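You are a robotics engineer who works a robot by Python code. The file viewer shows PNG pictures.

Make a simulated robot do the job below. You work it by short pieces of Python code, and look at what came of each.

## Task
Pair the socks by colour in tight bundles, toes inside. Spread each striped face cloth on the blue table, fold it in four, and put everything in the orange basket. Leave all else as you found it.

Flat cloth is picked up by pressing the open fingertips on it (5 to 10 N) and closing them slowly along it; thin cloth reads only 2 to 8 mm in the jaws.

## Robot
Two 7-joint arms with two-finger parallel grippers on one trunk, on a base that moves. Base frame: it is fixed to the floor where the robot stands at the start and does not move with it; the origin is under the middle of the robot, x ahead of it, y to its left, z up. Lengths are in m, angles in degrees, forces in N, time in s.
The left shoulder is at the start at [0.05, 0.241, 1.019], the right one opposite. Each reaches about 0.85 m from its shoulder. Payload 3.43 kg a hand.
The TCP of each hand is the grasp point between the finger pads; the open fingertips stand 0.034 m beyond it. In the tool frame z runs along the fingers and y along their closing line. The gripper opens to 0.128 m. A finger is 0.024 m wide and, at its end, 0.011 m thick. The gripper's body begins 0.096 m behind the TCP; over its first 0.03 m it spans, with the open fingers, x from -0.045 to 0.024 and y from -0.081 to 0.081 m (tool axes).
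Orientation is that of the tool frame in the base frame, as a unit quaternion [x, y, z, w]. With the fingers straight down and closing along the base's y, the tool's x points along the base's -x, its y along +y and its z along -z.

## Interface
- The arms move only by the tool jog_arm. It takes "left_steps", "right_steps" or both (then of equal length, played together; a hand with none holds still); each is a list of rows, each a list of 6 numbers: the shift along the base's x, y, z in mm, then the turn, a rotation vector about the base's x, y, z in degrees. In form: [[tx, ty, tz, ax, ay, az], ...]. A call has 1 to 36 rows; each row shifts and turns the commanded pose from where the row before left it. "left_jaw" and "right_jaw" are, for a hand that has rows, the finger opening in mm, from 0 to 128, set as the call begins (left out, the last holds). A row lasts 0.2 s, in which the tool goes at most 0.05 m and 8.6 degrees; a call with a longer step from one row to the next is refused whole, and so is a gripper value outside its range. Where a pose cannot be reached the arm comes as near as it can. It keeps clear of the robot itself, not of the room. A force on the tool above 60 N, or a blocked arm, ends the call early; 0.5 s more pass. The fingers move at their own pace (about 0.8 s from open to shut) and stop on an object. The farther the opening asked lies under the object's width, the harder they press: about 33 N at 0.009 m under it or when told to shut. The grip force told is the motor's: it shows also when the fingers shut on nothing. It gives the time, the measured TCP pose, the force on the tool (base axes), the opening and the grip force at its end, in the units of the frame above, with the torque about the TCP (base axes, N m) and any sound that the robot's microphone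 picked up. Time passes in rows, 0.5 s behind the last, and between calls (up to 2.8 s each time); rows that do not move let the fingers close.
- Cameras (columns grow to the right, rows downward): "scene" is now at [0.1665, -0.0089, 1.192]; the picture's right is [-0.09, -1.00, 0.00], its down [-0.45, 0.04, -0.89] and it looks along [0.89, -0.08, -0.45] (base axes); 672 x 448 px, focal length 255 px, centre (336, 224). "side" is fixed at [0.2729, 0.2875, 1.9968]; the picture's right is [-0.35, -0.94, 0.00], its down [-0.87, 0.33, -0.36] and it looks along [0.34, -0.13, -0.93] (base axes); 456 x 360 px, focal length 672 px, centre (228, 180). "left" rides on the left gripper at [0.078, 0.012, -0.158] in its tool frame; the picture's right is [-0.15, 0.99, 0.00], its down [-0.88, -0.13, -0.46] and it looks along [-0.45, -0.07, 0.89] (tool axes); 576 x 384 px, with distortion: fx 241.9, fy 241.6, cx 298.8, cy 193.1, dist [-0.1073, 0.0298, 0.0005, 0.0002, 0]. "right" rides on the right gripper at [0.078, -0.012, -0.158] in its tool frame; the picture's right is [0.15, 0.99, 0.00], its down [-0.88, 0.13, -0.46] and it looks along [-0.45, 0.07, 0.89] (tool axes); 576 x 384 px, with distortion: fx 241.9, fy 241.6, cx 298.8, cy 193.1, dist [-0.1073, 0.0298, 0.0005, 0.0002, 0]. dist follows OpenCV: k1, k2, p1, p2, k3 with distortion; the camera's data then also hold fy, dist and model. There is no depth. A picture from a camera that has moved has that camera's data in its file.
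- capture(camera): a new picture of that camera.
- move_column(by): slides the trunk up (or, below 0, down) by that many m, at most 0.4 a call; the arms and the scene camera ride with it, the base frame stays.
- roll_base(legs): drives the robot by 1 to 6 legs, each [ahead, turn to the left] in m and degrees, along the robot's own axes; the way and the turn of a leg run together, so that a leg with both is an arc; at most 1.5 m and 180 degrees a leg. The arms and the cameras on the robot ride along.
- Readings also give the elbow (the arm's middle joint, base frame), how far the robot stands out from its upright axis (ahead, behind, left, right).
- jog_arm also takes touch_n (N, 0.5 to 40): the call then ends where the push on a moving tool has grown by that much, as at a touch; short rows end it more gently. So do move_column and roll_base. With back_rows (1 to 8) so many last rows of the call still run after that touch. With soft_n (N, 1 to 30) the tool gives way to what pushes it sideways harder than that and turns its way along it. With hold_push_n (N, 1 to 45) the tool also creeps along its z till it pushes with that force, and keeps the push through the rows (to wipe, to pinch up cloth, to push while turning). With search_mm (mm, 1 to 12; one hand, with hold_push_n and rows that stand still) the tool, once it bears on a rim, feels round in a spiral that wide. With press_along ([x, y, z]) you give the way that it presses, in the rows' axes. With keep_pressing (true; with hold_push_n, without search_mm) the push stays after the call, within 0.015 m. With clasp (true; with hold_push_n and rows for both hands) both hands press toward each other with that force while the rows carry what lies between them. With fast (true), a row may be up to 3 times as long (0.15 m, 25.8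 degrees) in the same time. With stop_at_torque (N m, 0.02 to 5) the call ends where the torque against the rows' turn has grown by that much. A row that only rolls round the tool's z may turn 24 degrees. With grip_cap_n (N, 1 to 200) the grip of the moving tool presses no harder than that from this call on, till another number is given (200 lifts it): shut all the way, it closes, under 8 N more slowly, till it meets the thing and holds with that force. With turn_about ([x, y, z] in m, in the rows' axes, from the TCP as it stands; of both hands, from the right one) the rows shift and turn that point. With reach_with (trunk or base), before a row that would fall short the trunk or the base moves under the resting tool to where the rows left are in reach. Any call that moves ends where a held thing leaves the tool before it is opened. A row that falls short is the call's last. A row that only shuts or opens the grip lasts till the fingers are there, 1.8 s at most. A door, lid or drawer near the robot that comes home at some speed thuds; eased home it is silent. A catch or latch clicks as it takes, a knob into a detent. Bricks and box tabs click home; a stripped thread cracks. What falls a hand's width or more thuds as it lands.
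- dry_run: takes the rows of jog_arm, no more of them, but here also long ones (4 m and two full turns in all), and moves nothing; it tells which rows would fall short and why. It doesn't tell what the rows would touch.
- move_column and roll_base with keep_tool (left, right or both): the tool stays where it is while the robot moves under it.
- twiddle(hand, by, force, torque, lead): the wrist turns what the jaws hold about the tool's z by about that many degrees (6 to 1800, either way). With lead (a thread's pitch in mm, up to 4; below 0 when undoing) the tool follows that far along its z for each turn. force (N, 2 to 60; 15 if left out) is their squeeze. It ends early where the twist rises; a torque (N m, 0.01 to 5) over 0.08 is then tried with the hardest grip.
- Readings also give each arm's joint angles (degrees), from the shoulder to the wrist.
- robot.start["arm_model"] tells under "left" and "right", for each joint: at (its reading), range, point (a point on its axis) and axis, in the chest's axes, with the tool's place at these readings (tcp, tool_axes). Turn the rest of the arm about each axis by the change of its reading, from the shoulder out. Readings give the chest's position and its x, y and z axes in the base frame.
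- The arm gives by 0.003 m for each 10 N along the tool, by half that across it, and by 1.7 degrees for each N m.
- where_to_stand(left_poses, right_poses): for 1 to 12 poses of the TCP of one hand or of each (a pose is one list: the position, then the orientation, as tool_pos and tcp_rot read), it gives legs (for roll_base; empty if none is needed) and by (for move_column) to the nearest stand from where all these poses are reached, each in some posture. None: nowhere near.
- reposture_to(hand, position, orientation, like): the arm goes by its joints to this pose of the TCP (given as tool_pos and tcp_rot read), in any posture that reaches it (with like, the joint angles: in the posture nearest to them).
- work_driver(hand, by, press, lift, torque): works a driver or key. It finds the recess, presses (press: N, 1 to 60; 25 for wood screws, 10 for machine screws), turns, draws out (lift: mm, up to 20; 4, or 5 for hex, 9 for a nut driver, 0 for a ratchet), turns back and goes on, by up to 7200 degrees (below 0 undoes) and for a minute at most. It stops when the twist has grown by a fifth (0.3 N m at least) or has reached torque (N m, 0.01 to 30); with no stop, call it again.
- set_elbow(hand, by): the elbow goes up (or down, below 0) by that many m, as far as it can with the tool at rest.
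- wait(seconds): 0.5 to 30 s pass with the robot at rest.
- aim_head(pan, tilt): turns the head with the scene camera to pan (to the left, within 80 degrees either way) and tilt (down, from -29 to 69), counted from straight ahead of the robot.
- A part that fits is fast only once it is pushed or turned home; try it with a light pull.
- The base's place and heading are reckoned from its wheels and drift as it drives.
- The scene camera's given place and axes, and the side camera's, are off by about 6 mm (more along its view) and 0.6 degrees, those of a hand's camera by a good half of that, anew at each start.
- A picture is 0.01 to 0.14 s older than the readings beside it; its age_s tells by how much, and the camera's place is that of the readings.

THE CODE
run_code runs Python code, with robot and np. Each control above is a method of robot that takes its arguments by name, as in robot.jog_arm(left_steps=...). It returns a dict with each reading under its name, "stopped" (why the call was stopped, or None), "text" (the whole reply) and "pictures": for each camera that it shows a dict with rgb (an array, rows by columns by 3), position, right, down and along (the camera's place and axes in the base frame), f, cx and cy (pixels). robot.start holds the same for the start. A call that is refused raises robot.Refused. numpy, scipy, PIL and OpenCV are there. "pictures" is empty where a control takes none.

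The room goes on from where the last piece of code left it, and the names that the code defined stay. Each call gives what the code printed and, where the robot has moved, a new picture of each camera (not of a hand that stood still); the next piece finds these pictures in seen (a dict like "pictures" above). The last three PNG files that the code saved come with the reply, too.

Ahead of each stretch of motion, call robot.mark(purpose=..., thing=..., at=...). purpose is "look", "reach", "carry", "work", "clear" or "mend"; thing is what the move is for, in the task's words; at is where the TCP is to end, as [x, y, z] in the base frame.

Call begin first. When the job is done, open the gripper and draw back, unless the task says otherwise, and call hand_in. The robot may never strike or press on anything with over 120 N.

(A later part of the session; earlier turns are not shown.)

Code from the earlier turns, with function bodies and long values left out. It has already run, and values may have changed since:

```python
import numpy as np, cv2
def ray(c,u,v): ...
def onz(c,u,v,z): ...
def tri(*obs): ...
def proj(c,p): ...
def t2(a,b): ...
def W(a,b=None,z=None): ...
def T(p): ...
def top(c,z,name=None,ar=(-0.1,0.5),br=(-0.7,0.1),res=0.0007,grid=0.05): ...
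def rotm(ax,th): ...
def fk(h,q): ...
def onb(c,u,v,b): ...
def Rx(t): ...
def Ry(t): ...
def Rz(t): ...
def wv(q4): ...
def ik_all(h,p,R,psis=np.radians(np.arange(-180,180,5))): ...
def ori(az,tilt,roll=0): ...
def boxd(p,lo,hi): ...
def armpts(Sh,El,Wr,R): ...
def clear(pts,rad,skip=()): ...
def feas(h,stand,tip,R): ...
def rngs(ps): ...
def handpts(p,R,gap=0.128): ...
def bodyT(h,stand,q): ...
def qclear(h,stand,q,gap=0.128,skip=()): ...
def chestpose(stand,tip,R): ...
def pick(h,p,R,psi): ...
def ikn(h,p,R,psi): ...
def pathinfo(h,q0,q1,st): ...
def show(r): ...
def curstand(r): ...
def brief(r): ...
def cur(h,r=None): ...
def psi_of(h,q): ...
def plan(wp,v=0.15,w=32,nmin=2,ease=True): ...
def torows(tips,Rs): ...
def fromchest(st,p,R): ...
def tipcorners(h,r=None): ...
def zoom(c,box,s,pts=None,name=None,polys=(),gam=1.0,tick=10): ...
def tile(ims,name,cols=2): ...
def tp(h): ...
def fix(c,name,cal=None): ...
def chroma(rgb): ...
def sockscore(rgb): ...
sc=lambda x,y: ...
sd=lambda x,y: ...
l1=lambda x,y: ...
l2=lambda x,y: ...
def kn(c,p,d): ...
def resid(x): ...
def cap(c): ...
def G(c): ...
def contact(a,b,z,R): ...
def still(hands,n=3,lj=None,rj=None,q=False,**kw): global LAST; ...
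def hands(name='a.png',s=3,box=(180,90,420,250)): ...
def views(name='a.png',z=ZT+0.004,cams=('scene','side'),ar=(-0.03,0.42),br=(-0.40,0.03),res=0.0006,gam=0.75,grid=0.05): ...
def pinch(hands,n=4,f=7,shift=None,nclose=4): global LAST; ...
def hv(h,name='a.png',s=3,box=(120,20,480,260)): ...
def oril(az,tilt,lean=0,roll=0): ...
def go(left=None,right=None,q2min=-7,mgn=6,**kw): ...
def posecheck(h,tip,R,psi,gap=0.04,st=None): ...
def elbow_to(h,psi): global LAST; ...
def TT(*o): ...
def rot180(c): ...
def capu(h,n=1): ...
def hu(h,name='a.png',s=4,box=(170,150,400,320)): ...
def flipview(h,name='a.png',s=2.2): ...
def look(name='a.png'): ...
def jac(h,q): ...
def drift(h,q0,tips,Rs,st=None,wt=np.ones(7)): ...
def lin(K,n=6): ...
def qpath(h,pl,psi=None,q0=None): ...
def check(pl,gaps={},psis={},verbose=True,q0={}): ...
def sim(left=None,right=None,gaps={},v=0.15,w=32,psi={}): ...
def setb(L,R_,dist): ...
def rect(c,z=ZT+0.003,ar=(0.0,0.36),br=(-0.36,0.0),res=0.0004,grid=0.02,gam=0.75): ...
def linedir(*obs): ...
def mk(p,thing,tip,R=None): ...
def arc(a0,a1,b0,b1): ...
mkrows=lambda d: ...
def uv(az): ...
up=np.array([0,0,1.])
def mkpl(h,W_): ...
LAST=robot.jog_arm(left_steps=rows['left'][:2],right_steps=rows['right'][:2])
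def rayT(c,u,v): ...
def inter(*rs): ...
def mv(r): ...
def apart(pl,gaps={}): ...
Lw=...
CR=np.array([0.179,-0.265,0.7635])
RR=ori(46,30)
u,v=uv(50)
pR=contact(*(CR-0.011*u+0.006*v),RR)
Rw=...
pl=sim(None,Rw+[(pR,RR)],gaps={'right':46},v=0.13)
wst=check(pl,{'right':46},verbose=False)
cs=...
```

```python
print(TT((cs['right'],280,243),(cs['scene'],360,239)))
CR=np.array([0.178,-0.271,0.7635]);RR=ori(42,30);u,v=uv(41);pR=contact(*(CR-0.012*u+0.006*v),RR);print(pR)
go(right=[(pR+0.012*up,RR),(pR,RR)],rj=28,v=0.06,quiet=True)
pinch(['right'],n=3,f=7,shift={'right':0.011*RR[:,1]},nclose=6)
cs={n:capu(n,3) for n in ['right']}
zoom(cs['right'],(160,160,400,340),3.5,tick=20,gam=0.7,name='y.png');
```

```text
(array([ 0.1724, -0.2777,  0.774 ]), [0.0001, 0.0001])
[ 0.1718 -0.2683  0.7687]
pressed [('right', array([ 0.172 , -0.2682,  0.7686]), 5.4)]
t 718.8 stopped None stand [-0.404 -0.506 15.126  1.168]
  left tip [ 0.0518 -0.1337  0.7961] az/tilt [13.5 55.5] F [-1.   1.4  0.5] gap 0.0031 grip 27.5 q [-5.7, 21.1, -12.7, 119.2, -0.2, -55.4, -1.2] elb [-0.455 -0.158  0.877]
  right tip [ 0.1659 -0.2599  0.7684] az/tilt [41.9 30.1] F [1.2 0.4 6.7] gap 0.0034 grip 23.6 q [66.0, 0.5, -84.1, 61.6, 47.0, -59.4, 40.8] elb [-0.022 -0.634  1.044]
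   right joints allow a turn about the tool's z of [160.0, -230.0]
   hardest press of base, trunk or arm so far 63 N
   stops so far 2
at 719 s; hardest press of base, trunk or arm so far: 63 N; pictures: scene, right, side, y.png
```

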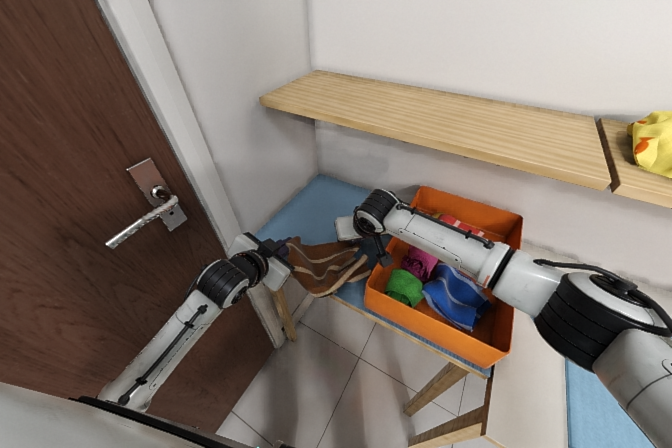

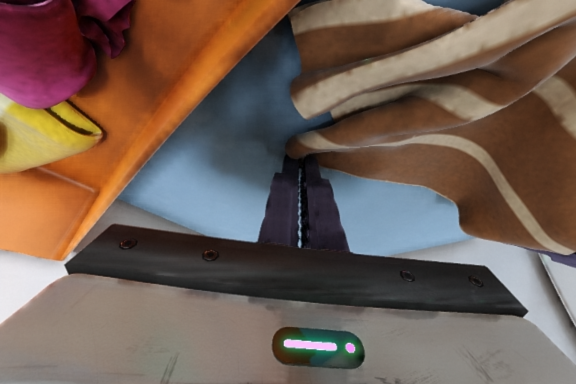

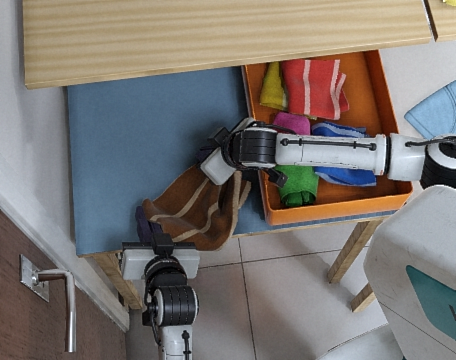

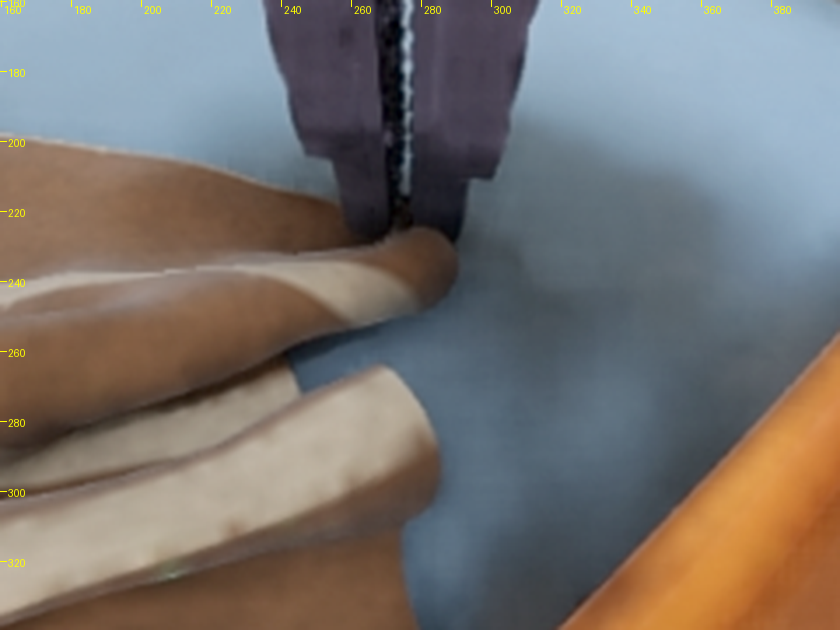

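```python
def mkhang(azL,rl,bL,aH,zH=1.03,dist=0.203,tl=62):
    Lp=[(0.055,-0.128,0.83),(0.5*(0.055+aH),0.5*(bL-0.128),0.915),(aH,bL,zH-0.025)]
    Rp=[(0.155,-0.275,0.82),(0.5*(0.13+aH),bL-0.01-dist+0.012,0.93),(aH+0.008,bL-dist+0.002,zH)]
    Lw=list(zip(Lp,[ori(15,56,27),ori(0.5*(15+azL),59,0.5*(27+rl)),ori(azL,tl,rl)]));Rw=list(zip(Rp,[ori(40,36),ori(34,50),ori(30,62)]))
    return Lw,Rw
def mklay(azL,rl,bL,dist=0.203):
    Lp=[(0.094,bL,0.94),(0.153,bL+0.003,0.882),(0.224,bL+0.006,0.82),(0.275,bL+0.008,0.782)]
    Rp=[(0.098,bL-dist,0.957),(0.155,bL+0.003-dist,0.895),(0.224,bL+0.006-dist,0.828),(0.28,bL+0.008-dist,0.777)]
    return list(zip(Lp,[ori(azL,58,rl),ori(azL-2,53,rl),ori(azL-4,48,rl),ori(azL-6,45,rl)])),list(zip(Rp,[ori(26,56),ori(21,49),ori(17,42),ori(14,38)]))
for azL,rl,bL,aH in [(24,40,-0.11,0.05),(26,50,-0.11,0.05),(22,30,-0.11,0.03)]:
    print(azL,rl,bL,aH);Lw,Rw=mkhang(azL,rl,bL,aH);L2,R2=mklay(azL,rl,bL);sim(Lw,Rw);sim(Lw+L2,Rw+R2)
```

```text
24 40 -0.11 0.05
  chk left rows 11 psi 25>26 arm 0.049 handle@11 hand 0.033 handle@6 joint (6.5, 'q4', 11) q2min 21 qend [ 19.  23. -14. 137.  -1. -94. -10.]
  chk right rows 11 psi 73>74 arm 0.053 bL@0 hand 0.025 bL@0 joint (14.2, 'q6', 11) q2min 1 qend [  75.   10.  -81.  122.   17. -101.   81.]
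  hands apart 0.052
  chk left rows 23 psi 25>23 arm 0.038 handle@18 hand 0.033 handle@6 joint (6.8, 'q4', 10) q2min 8 qend [ 44.   8. -24.  56.   6. -53. -17.]
  chk right rows 23 psi 73>70 arm 0.044 bL@23 hand 0.009 bL@23 joint (14.0, 'q6', 11) q2min -7 qend [ 67.  -7. -80.  39.  33. -57.  61.]
  hands apart 0.023
26 50 -0.11 0.05
  chk left rows 11 psi 25>29 arm 0.039 handle@11 hand 0.037 handle@5 joint (6.9, 'q4', 11) q2min 21 qend [ 21.  25. -18. 137.  -2. -95. -15.]
  chk right rows 11 psi 73>74 arm 0.053 bL@0 hand 0.025 bL@0 joint (14.2, 'q6', 11) q2min 1 qend [  75.   10.  -81.  122.   17. -101.   81.]
  hands apart 0.052
  chk left rows 23 psi 25>26 arm 0.032 handle@18 hand 0.036 handle@6 joint (7.2, 'q4', 10) q2min 8 qend [ 45.   8. -27.  56.   5. -54. -23.]
  chk right rows 23 psi 73>70 arm 0.044 bL@23 hand 0.009 bL@23 joint (14.0, 'q6', 11) q2min -7 qend [ 67.  -7. -80.  39.  33. -57.  61.]
  hands apart 0.021
22 30 -0.11 0.03
  chk left rows 12 psi 25>24 arm 0.062 handle@12 hand 0.026 handle@8 joint (2.3, 'q4', 12) q2min 21 qend [ 14.  22.  -9. 142.   2. -93.  -4.]
  chk right rows 12 psi 73>74 arm 0.053 bL@0 hand 0.025 bL@0 joint (10.4, 'q6', 12) q2min 1 qend [  75.    8.  -82.  124.   17. -105.   82.]
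  hands apart 0.054
  chk left rows 23 psi 25>21 arm 0.041 handle@22 hand 0.026 handle@8 joint (2.7, 'q4', 11) q2min 7 qend [ 44.   7. -21.  57.   7. -53. -12.]
  chk right rows 23 psi 73>71 arm 0.044 bL@23 hand 0.009 bL@23 joint (10.3, 'q6', 11) q2min -7 qend [ 67.  -7. -81.  39.  33. -57.  61.]
  hands apart 0.027
at 719 s; hardest press of base, trunk or arm so far: 63 N; pictures: none, as the robot has not moved
```

```python
Lw,Rw=mkhang(25,45,-0.11,0.068,zH=1.025)
mk('work','brown face cloth',*Lw[-1])
go(left=Lw,right=Rw,v=0.13,hold=1)
cs={n:capu(n,4) for n in ['scene','side','right','left']}
tile([zoom(cs['scene'],(220,130,400,310),4.4,tick=10,gam=0.7),zoom(cs['right'],(0,120,400,384),2.3,tick=20,gam=0.6),zoom(cs['side'],(90,110,280,260),4.6,tick=10,gam=0.7),zoom(cs['left'],(200,60,576,384),2.2,tick=20,gam=0.6)],'y.png',2)
```

```text
chk left rows 12 psi 25>27 arm 0.040 handle@12 hand 0.036 handle@5 joint (10.5, 'q4', 12) q2min 21 qend [ 21.  23. -17. 133.  -3. -92. -13.]
  chk right rows 12 psi 73>74 arm 0.053 bL@0 hand 0.025 bL@0 joint (17.9, 'q6', 12) q2min 1 qend [ 75.  12. -81. 121.  17. -97.  80.]
  hands apart 0.051
t 721.8 stopped None stand [-0.403 -0.506 15.12   1.169]
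  left tip [ 0.0681 -0.1101  1.0001] az/tilt [24.6 61.6] F [-0.5  0.9  0.7] gap 0.0031 grip 27.5 q [21.5, 23.1, -17.1, 133.5, -1.7, -92.7, -12.6] elb [-0.33  -0.115  0.908]
  right tip [ 0.0753 -0.3114  1.021 ] az/tilt [29.9 61.7] F [-0.8  0.9 -1.9] gap 0.0031 grip 21.6 q [73.7, 11.8, -80.8, 120.7, 16.4, -97.3, 79.5] elb [ 0.005 -0.69   1.085]
   left joints allow a turn about the tool's z of [250.0, -80.0]
   right joints allow a turn about the tool's z of [140.0, -250.0]
   hardest press of base, trunk or arm so far 63 N
   stops so far 2
  psi [27, 73]
at 723 s; hardest press of base, trunk or arm so far: 63 N; pictures: scene, right, left, side, y.png
```

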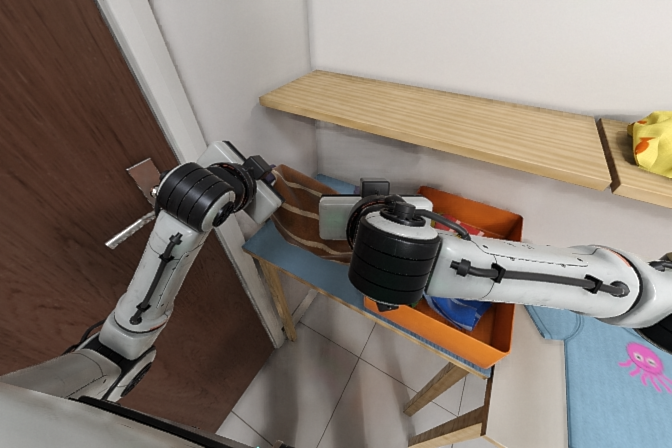

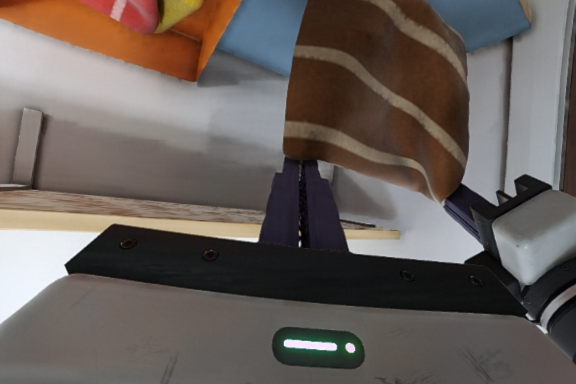

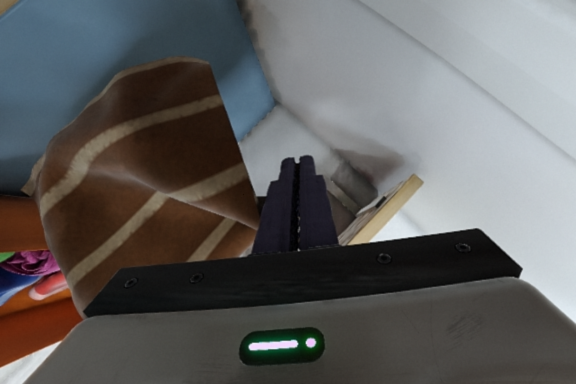

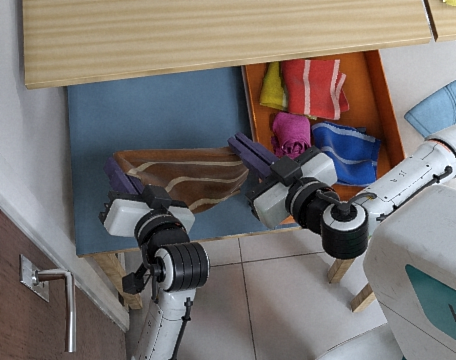

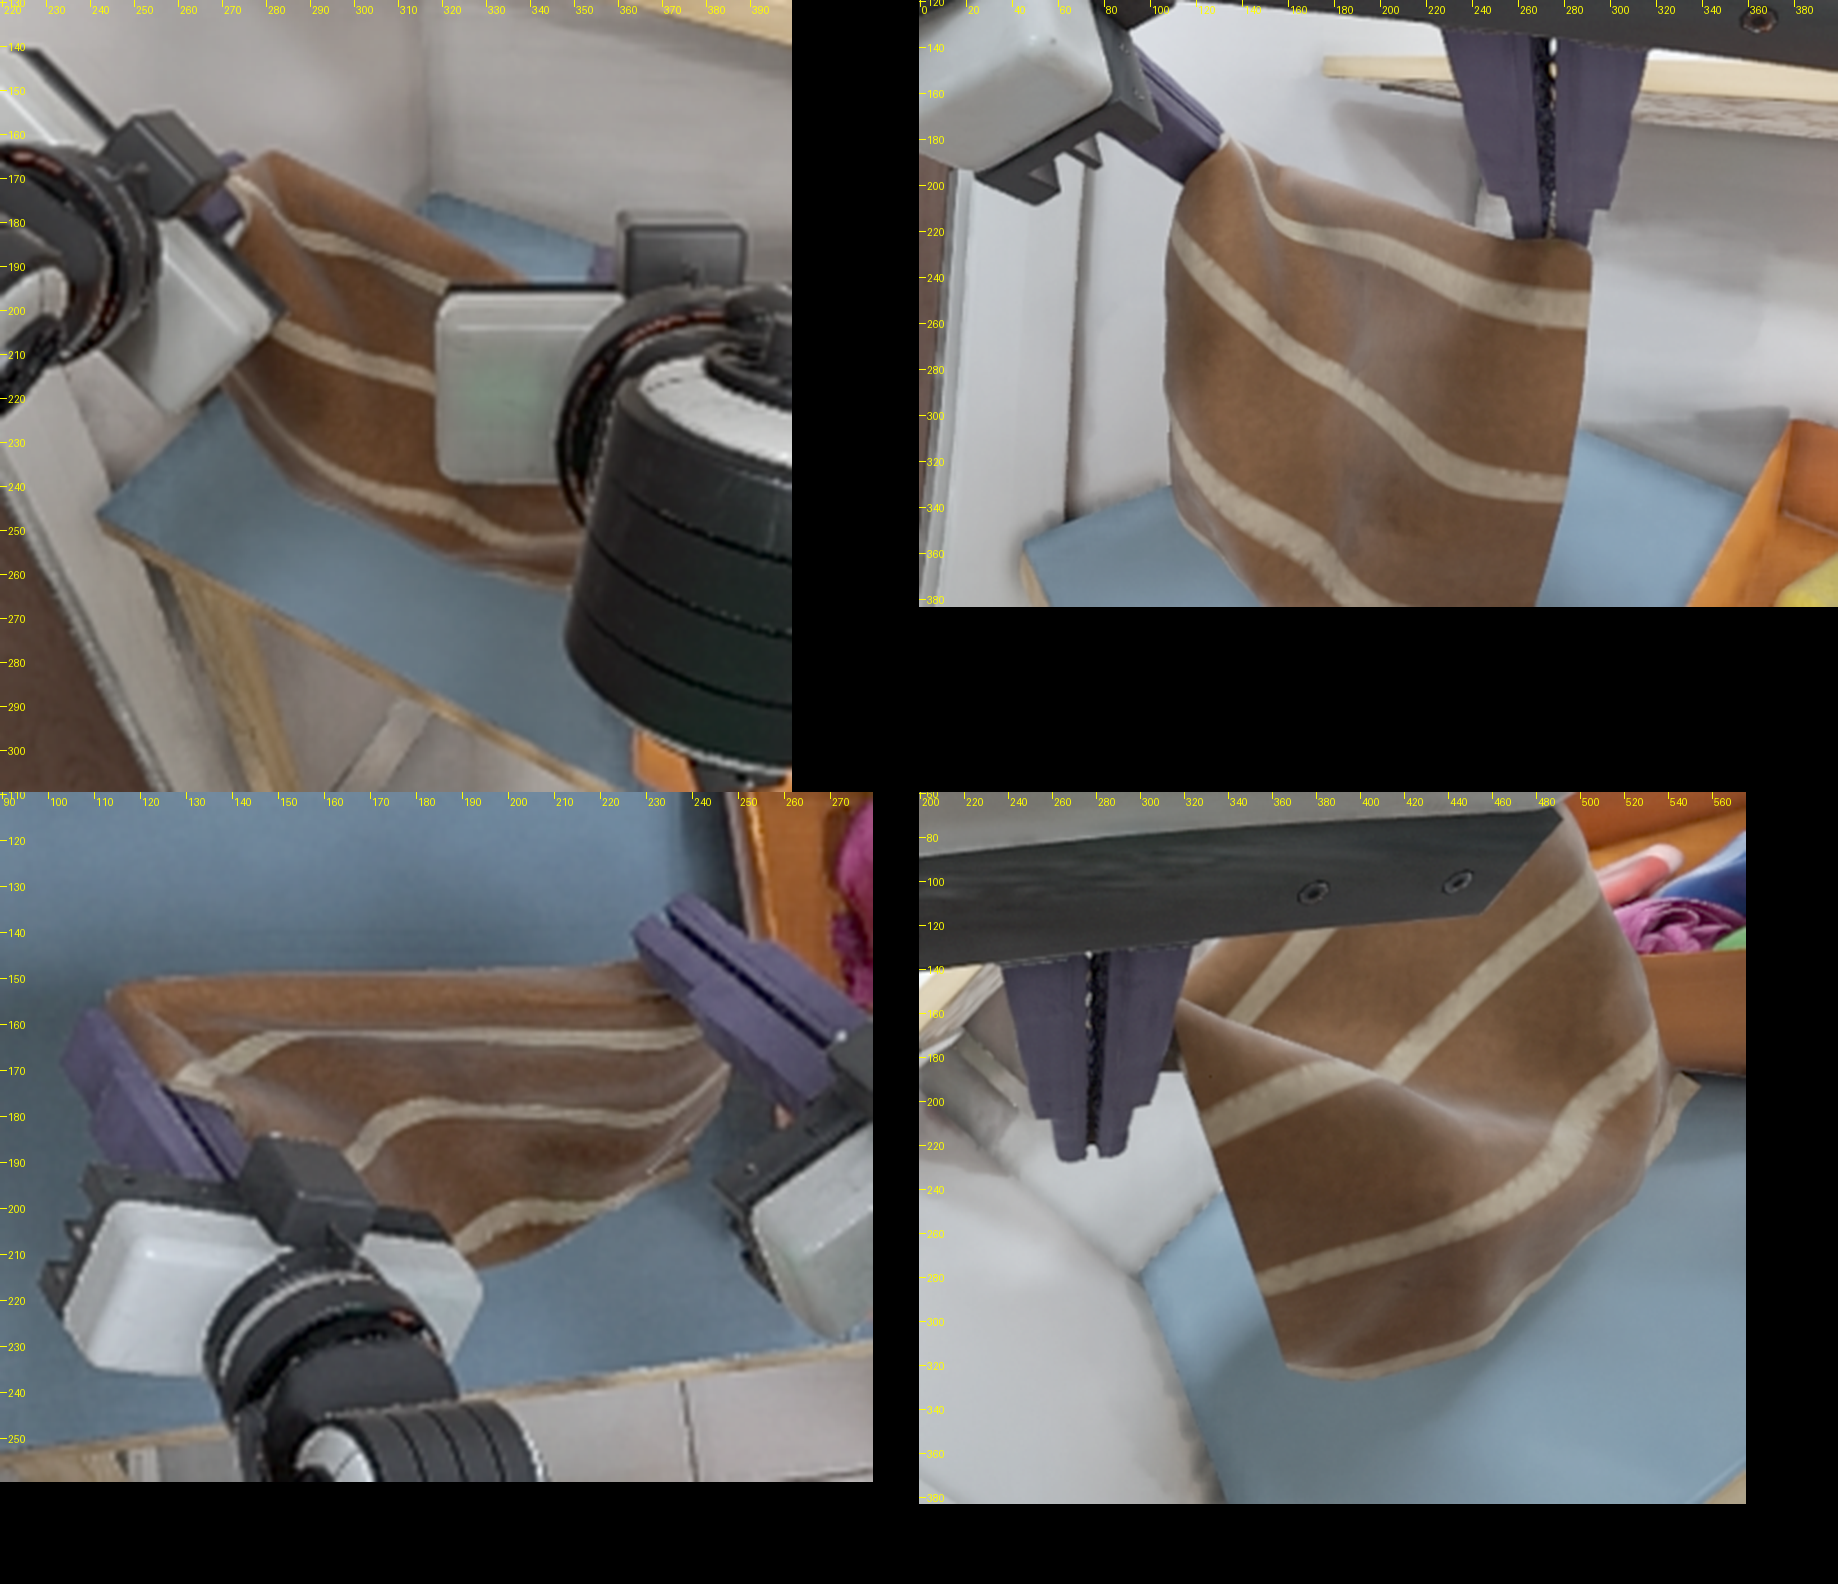

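```python
S,Rr,Sd,Lf=[capu(n,6) for n in ['scene','right','side','left']]
print('hem left',TT((Lf,367,320),(S,287,242)),TT((Lf,367,320),(Rr,113,345)))
print('stripe3 left',TT((Lf,355,282),(Rr,110,308),(S,272,214)))
print('stripe2 left',TT((Lf,331,214),(Rr,110,222)))
print('B',TT((Lf,553,193),(Sd,239,192)))
print('stripe3 right',TT((Lf,534,172),(Sd,240,186)))
print('hem mid',TT((Lf,460,308),(S,322,256)))
tile([zoom(Lf,(340,160,570,340),4,tick=10,gam=0.5),zoom(S,(262,205,355,272),10,tick=10,gam=0.55),zoom(Rr,(90,290,200,384),7,tick=10,gam=0.5),zoom(Sd,(180,165,255,220),11,tick=10,gam=0.55)],'y.png',2)
```

```text
hem left (array([ 0.0651, -0.1092,  0.8204]), [0.0319, 0.0319]) (array([ 0.0562, -0.1013,  0.8302]), [0.0273, 0.0273])
stripe3 left (array([ 0.0369, -0.1169,  0.8963]), [0.0205, 0.0263, 0.0097])
stripe2 left (array([ 0.0135, -0.1409,  0.9856]), [0.0026, 0.0026])
B (array([ 0.0623, -0.3193,  0.811 ]), [0.0007, 0.0007])
stripe3 right (array([ 0.0649, -0.3198,  0.8408]), [0.0012, 0.0012])
hem mid (array([ 0.1205, -0.1844,  0.7009]), [0.0046, 0.0046])
at 723 s; hardest press of base, trunk or arm so far: 63 N; pictures: y.png
```

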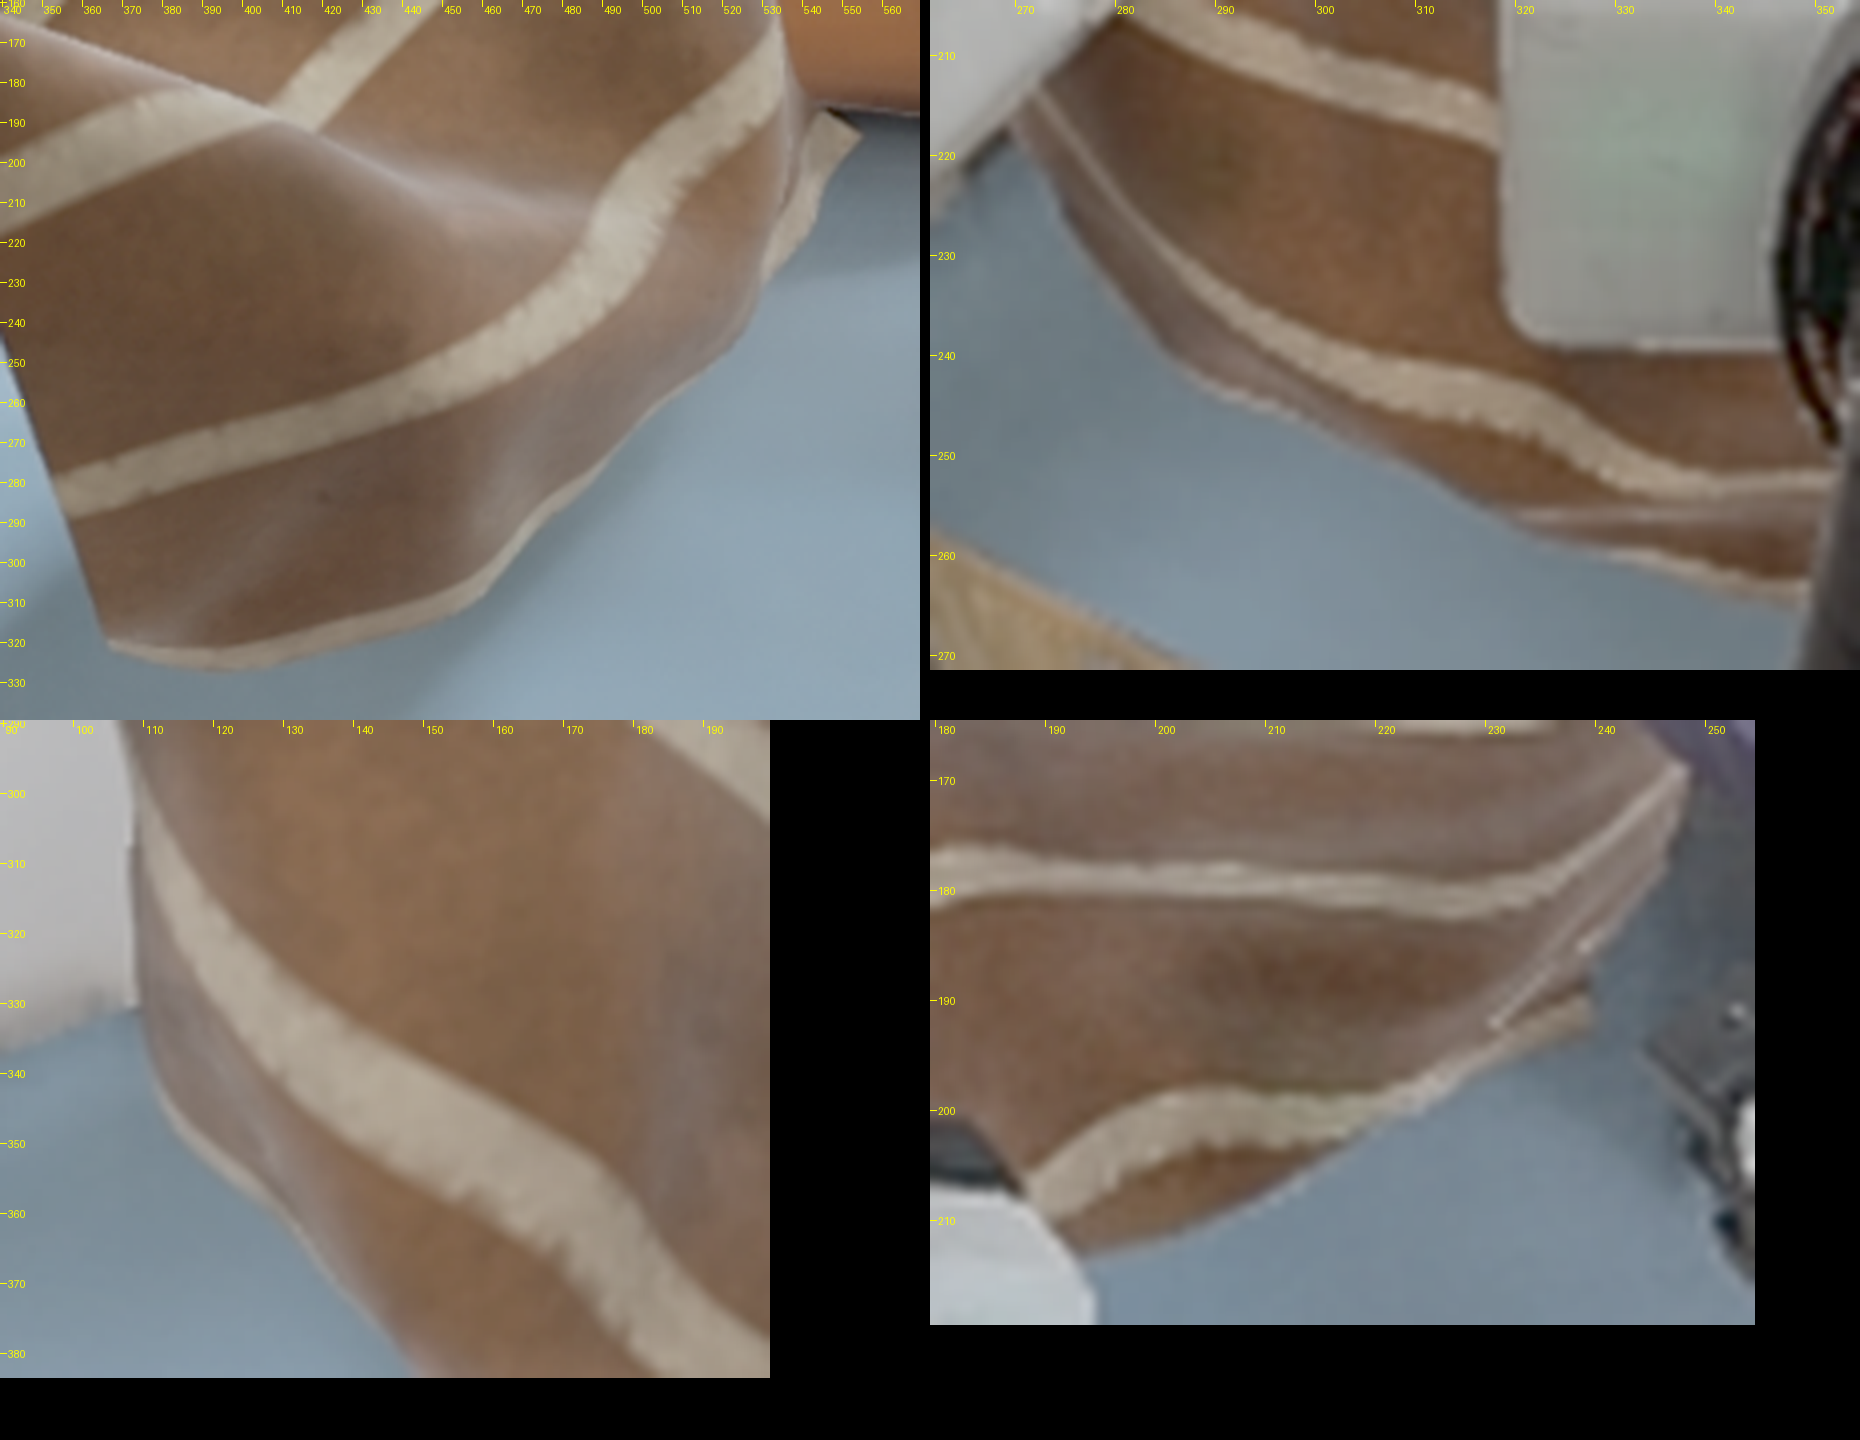

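```python
print(T(Lf['position']))
for n,(u,v),zs in [('s2',(331,214),(0.96,0.945,0.93)),('s3',(355,284),(0.90,0.885,0.87)),('hem',(367,320),(0.85,0.835,0.82)),('hem2',(400,326),(0.85,0.835,0.82,0.805)),('hem3',(458,310),(0.835,0.82,0.805)),('hem4',(503,262),(0.835,0.82,0.805))]:
    for z in zs:
        p=T(onz(Lf,u,v,z));print(n,p.round(3),'scene',proj(S,[W(p)]).round(0)[0],'right',proj(Rr,[W(p)]).round(0)[0],'side',proj(Sd,[W(p)]).round(0)[0])
```

```text
[-0.1287 -0.134   1.0501]
s2 [ 0.079 -0.144  0.96 ] scene [292. 189.] right [165. 238.] side [136. 165.]
s2 [ 0.114 -0.145  0.945] scene [302. 186.] right [187. 246.] side [136. 150.]
s2 [ 0.148 -0.147  0.93 ] scene [312. 184.] right [206. 253.] side [137. 135.]
s3 [ 0.064 -0.114  0.9  ] scene [281. 208.] right [138. 277.] side [124. 188.]
s3 [ 0.083 -0.112  0.885] scene [286. 208.] right [151. 284.] side [123. 181.]
s3 [ 0.102 -0.11   0.87 ] scene [291. 208.] right [161. 290.] side [122. 174.]
hem [ 0.074 -0.094  0.85 ] scene [281. 218.] right [137. 304.] side [117. 194.]
hem [ 0.089 -0.092  0.835] scene [284. 218.] right [145. 310.] side [116. 189.]
hem [ 0.104 -0.089  0.82 ] scene [288. 218.] right [153. 315.] side [115. 184.]
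hem2 [ 0.043 -0.117  0.85 ] scene [280. 229.] right [121. 319.] side [130. 208.]
hem2 [ 0.056 -0.115  0.835] scene [284. 229.] right [130. 325.] side [130. 204.]
hem2 [ 0.069 -0.114  0.82 ] scene [287. 230.] right [138. 331.] side [130. 201.]
hem2 [ 0.081 -0.113  0.805] scene [291. 230.] right [146. 337.] side [130. 197.]
hem3 [ 0.028 -0.162  0.835] scene [292. 244.] right [125. 353.] side [157. 215.]
hem3 [ 0.039 -0.164  0.82 ] scene [296. 245.] right [135. 361.] side [158. 212.]
hem3 [ 0.05  -0.166  0.805] scene [300. 246.] right [144. 369.] side [159. 209.]
hem4 [ 0.03  -0.219  0.835] scene [312. 252.] right [154. 381.] side [188. 211.]
hem4 [ 0.042 -0.225  0.82 ] scene [318. 254.] right [166. 391.] side [191. 207.]
hem4 [ 0.053 -0.231  0.805] scene [322. 256.] right [178. 401.] side [194. 204.]
at 723 s; hardest press of base, trunk or arm so far: 63 N; pictures: none, as the robot has not moved
```

```python
bL=-0.108;d=0.2
Lw=[((0.052,bL,0.945),ori(25,61,45)),((0.064,bL,0.925),ori(25,60,45)),((0.105,bL+0.002,0.904),ori(25,58,45)),((0.16,bL+0.004,0.865),ori(24,54,45))]
Rw=[((0.054,bL-d,0.98),ori(29,60)),((0.066,bL-d,0.958),ori(28,58)),((0.108,bL+0.002-d,0.935),ori(26,54)),((0.163,bL+0.004-d,0.892),ori(22,49))]
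mk('work','brown face cloth',(0.27,-0.10,0.785),ori(20,45,45))
go(left=Lw,right=Rw,v=0.10)
cs={n:capu(n,4) for n in ['scene','side','right','left']}
tile([zoom(cs['scene'],(220,150,400,310),4.4,tick=10,gam=0.7),zoom(cs['right'],(0,120,400,384),2.3,tick=20,gam=0.6),zoom(cs['side'],(90,90,280,250),4.6,tick=10,gam=0.7),zoom(cs['left'],(200,60,576,384),2.2,tick=20,gam=0.6)],'y.png',2)
```

```text
chk left rows 12 psi 27>26 arm 0.037 handle@0 hand 0.041 handle@4 joint (9.1, 'q4', 2) q2min 18 qend [ 23.  18. -22. 103.  -3. -72. -11.]
  chk right rows 12 psi 73>72 arm 0.092 shelf@0 hand 0.057 bL@12 joint (15.3, 'q6', 3) q2min 9 qend [ 68.   9. -83.  94.  21. -82.  77.]
  hands apart 0.034
t 726.4 stopped None stand [-0.403 -0.506 15.12   1.169]
  left tip [ 0.1601 -0.1032  0.8648] az/tilt [24.4 54.3] F [0.3 1.5 1.1] gap 0.0031 grip 27.3 q [23.3, 17.7, -22.3, 103.1, -4.0, -71.8, -10.3] elb [-0.31  -0.14   0.903]
  right tip [ 0.1629 -0.3039  0.8917] az/tilt [22.  49.2] F [-1.4 -0.6 -0.2] gap 0.0027 grip 21.2 q [67.4, 9.3, -82.7, 93.7, 20.3, -81.8, 76.5] elb [-0.007 -0.68   1.052]
   left joints allow a turn about the tool's z of [250.0, -90.0]
   right joints allow a turn about the tool's z of [140.0, -250.0]
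   hardest press of base, trunk or arm so far 63 N
   stops so far 2
  psi [26, 71]
at 727 s; hardest press of base, trunk or arm so far: 63 N; pictures: scene, right, left, side, y.png
```

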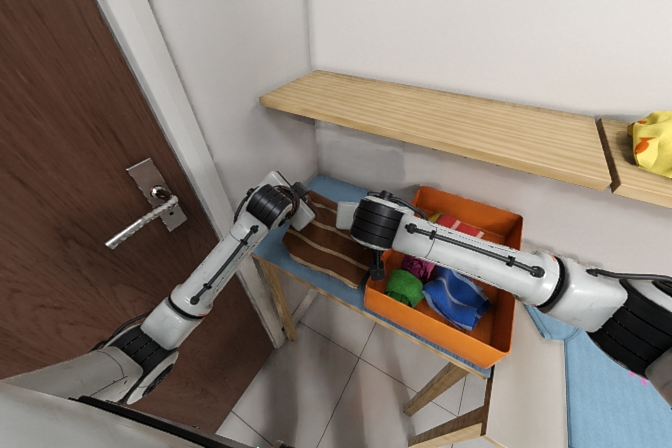

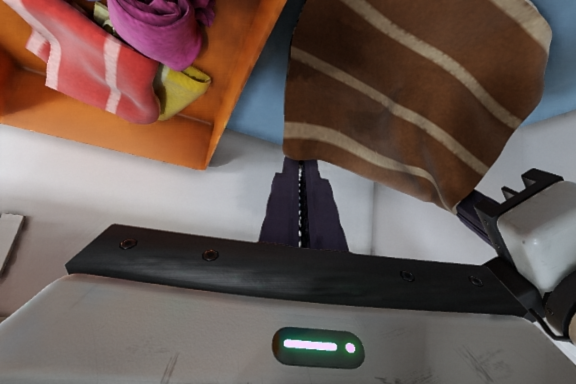

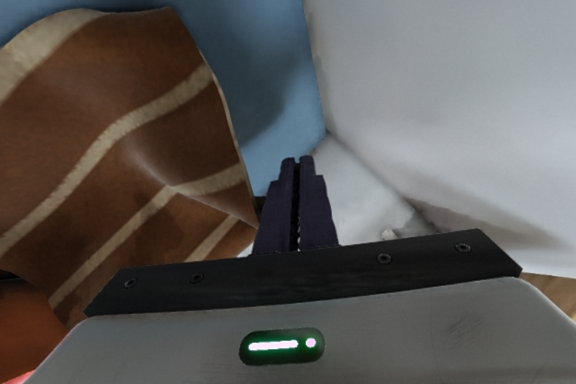

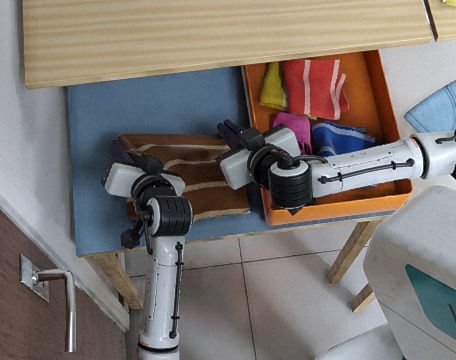

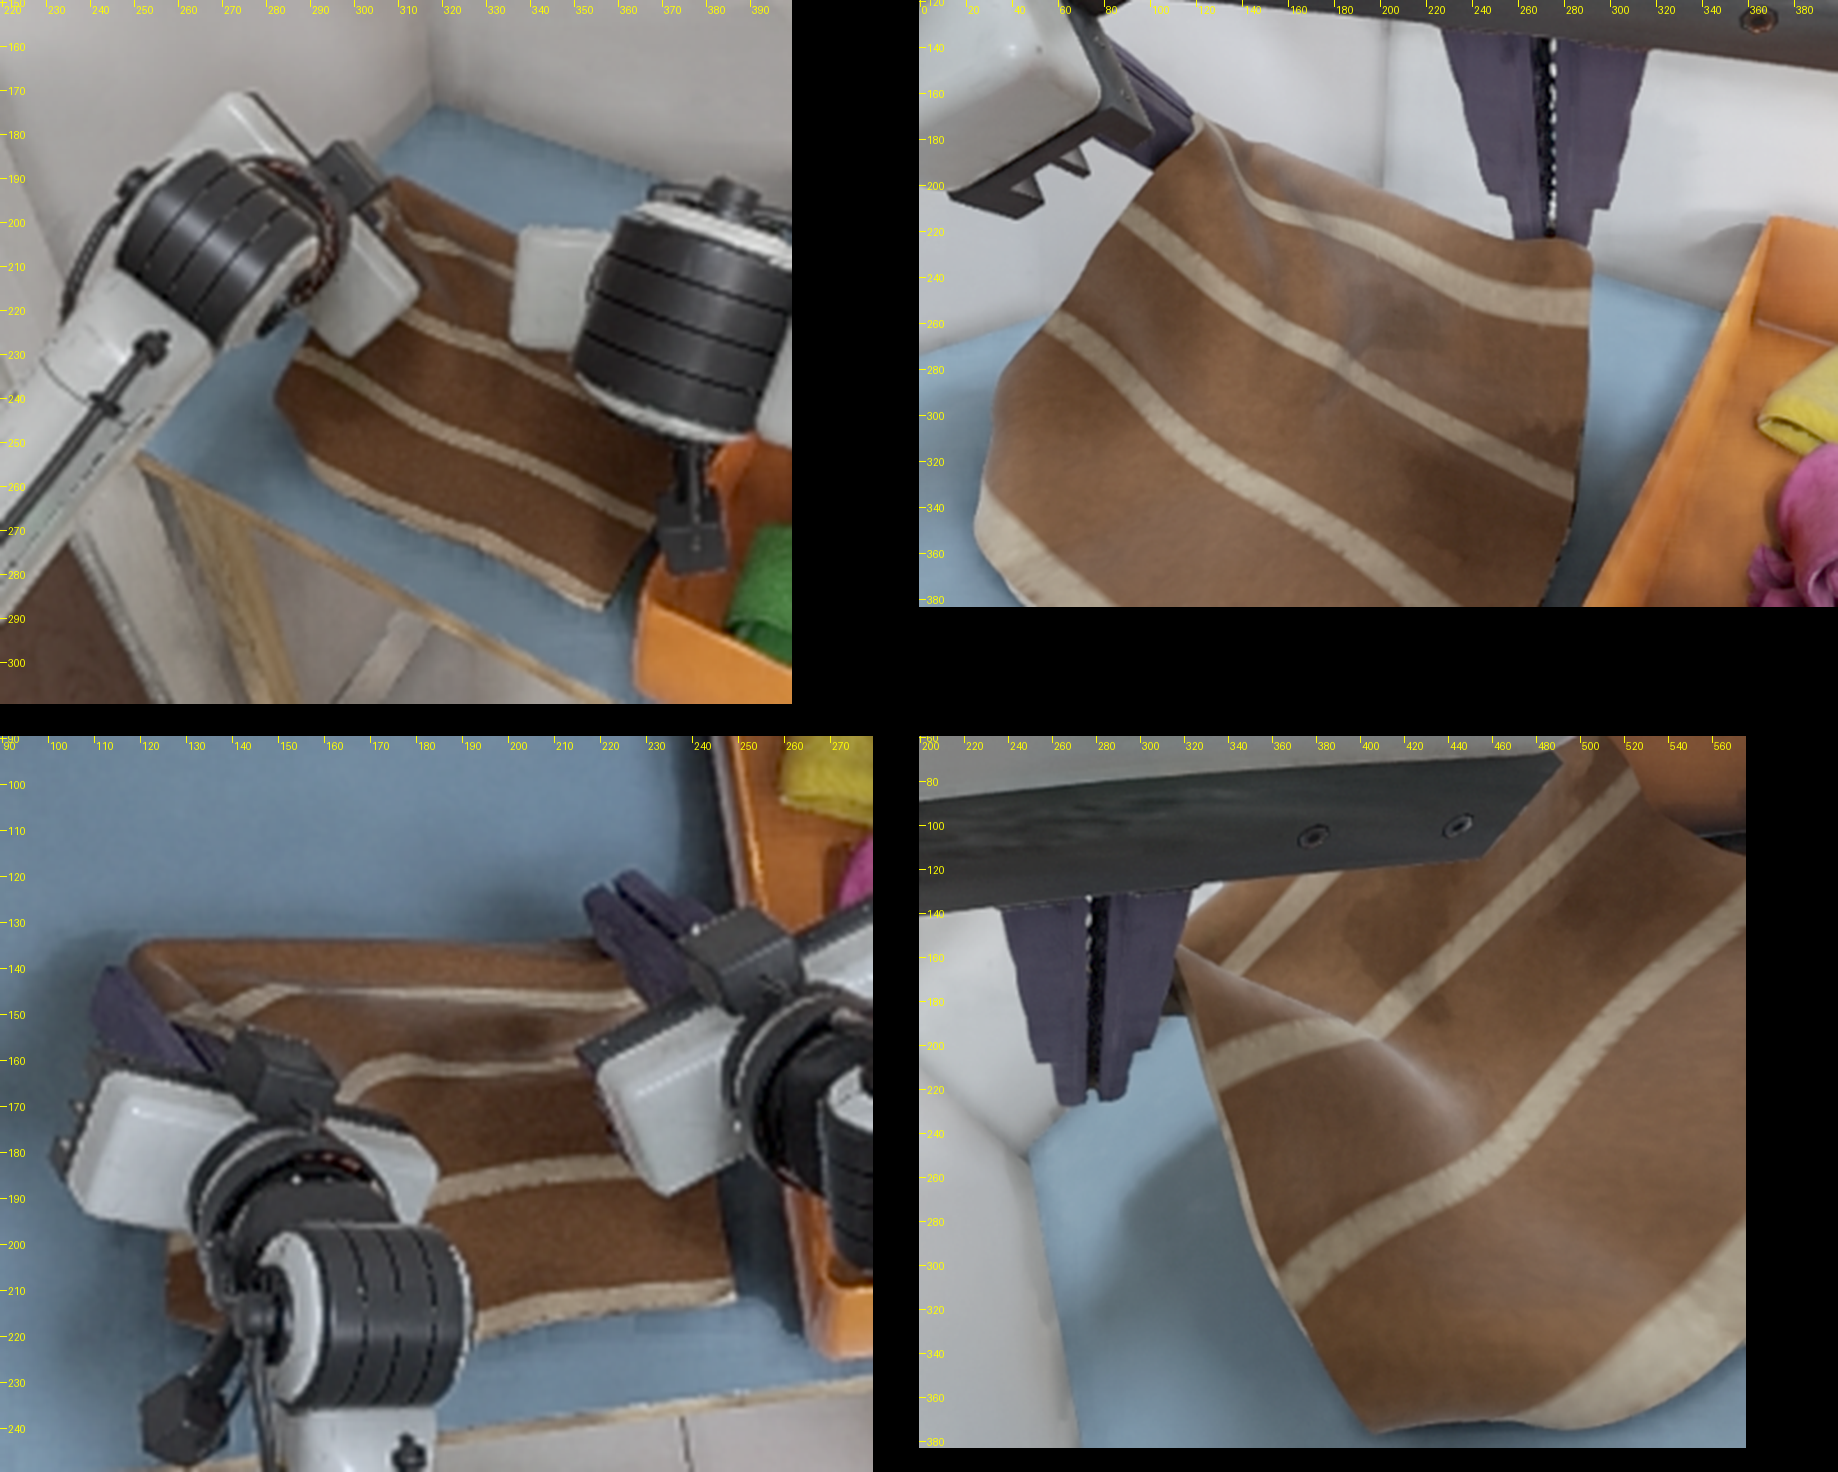

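```python
Lw=[((0.222,-0.101,0.815),ori(22,49,45)),((0.262,-0.099,0.787),ori(21,46,45))]
Rw=[((0.226,-0.301,0.828),ori(17,42)),((0.272,-0.299,0.779),ori(13,38))]
go(left=Lw,right=Rw,v=0.10)
cs={n:capu(n,4) for n in ['scene','side','right','left']}
tile([zoom(cs['scene'],(250,160,410,300),4.8,tick=10,gam=0.7),zoom(cs['right'],(0,120,400,384),2.3,tick=20,gam=0.6),rect(cs['side'],res=0.0005),zoom(cs['left'],(200,60,576,384),2.2,tick=20,gam=0.6)],'y.png',2)
```

```text
chk left rows 9 psi 26>25 arm 0.040 handle@5 hand 0.073 handle@0 joint (32.1, 'q2', 9) q2min 9 qend [ 41.   9. -25.  62.   3. -56. -17.]
  chk right rows 9 psi 71>69 arm 0.049 bL@9 hand 0.014 bL@9 joint (15.0, 'q2', 9) q2min -8 qend [ 66.  -8. -80.  40.  31. -59.  62.]
  hands apart 0.014
t 728.9 stopped None stand [-0.403 -0.505 15.126  1.17 ]
  left tip [ 0.262  -0.0994  0.7873] az/tilt [20.5 45.9] F [0.3 0.3 3. ] gap 0.0031 grip 27.7 q [41.4, 9.2, -25.1, 62.4, 3.5, -56.2, -17.3] elb [-0.219 -0.163  0.951]
  right tip [ 0.2719 -0.2992  0.7788] az/tilt [13.3 37.7] F [-0.6  0.8  0.5] gap 0.0027 grip 21.4 q [65.9, -8.1, -78.7, 40.0, 30.5, -58.9, 61.6] elb [-0.039 -0.592  1.049]
   left joints allow a turn about the tool's z of [230.0, -140.0]
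   right joints allow a turn about the tool's z of [120.0, -250.0]
   hardest press of base, trunk or arm so far 63 N
   stops so far 2
  psi [25, 68]
at 729 s; hardest press of base, trunk or arm so far: 63 N; pictures: scene, right, left, side, y.png
```

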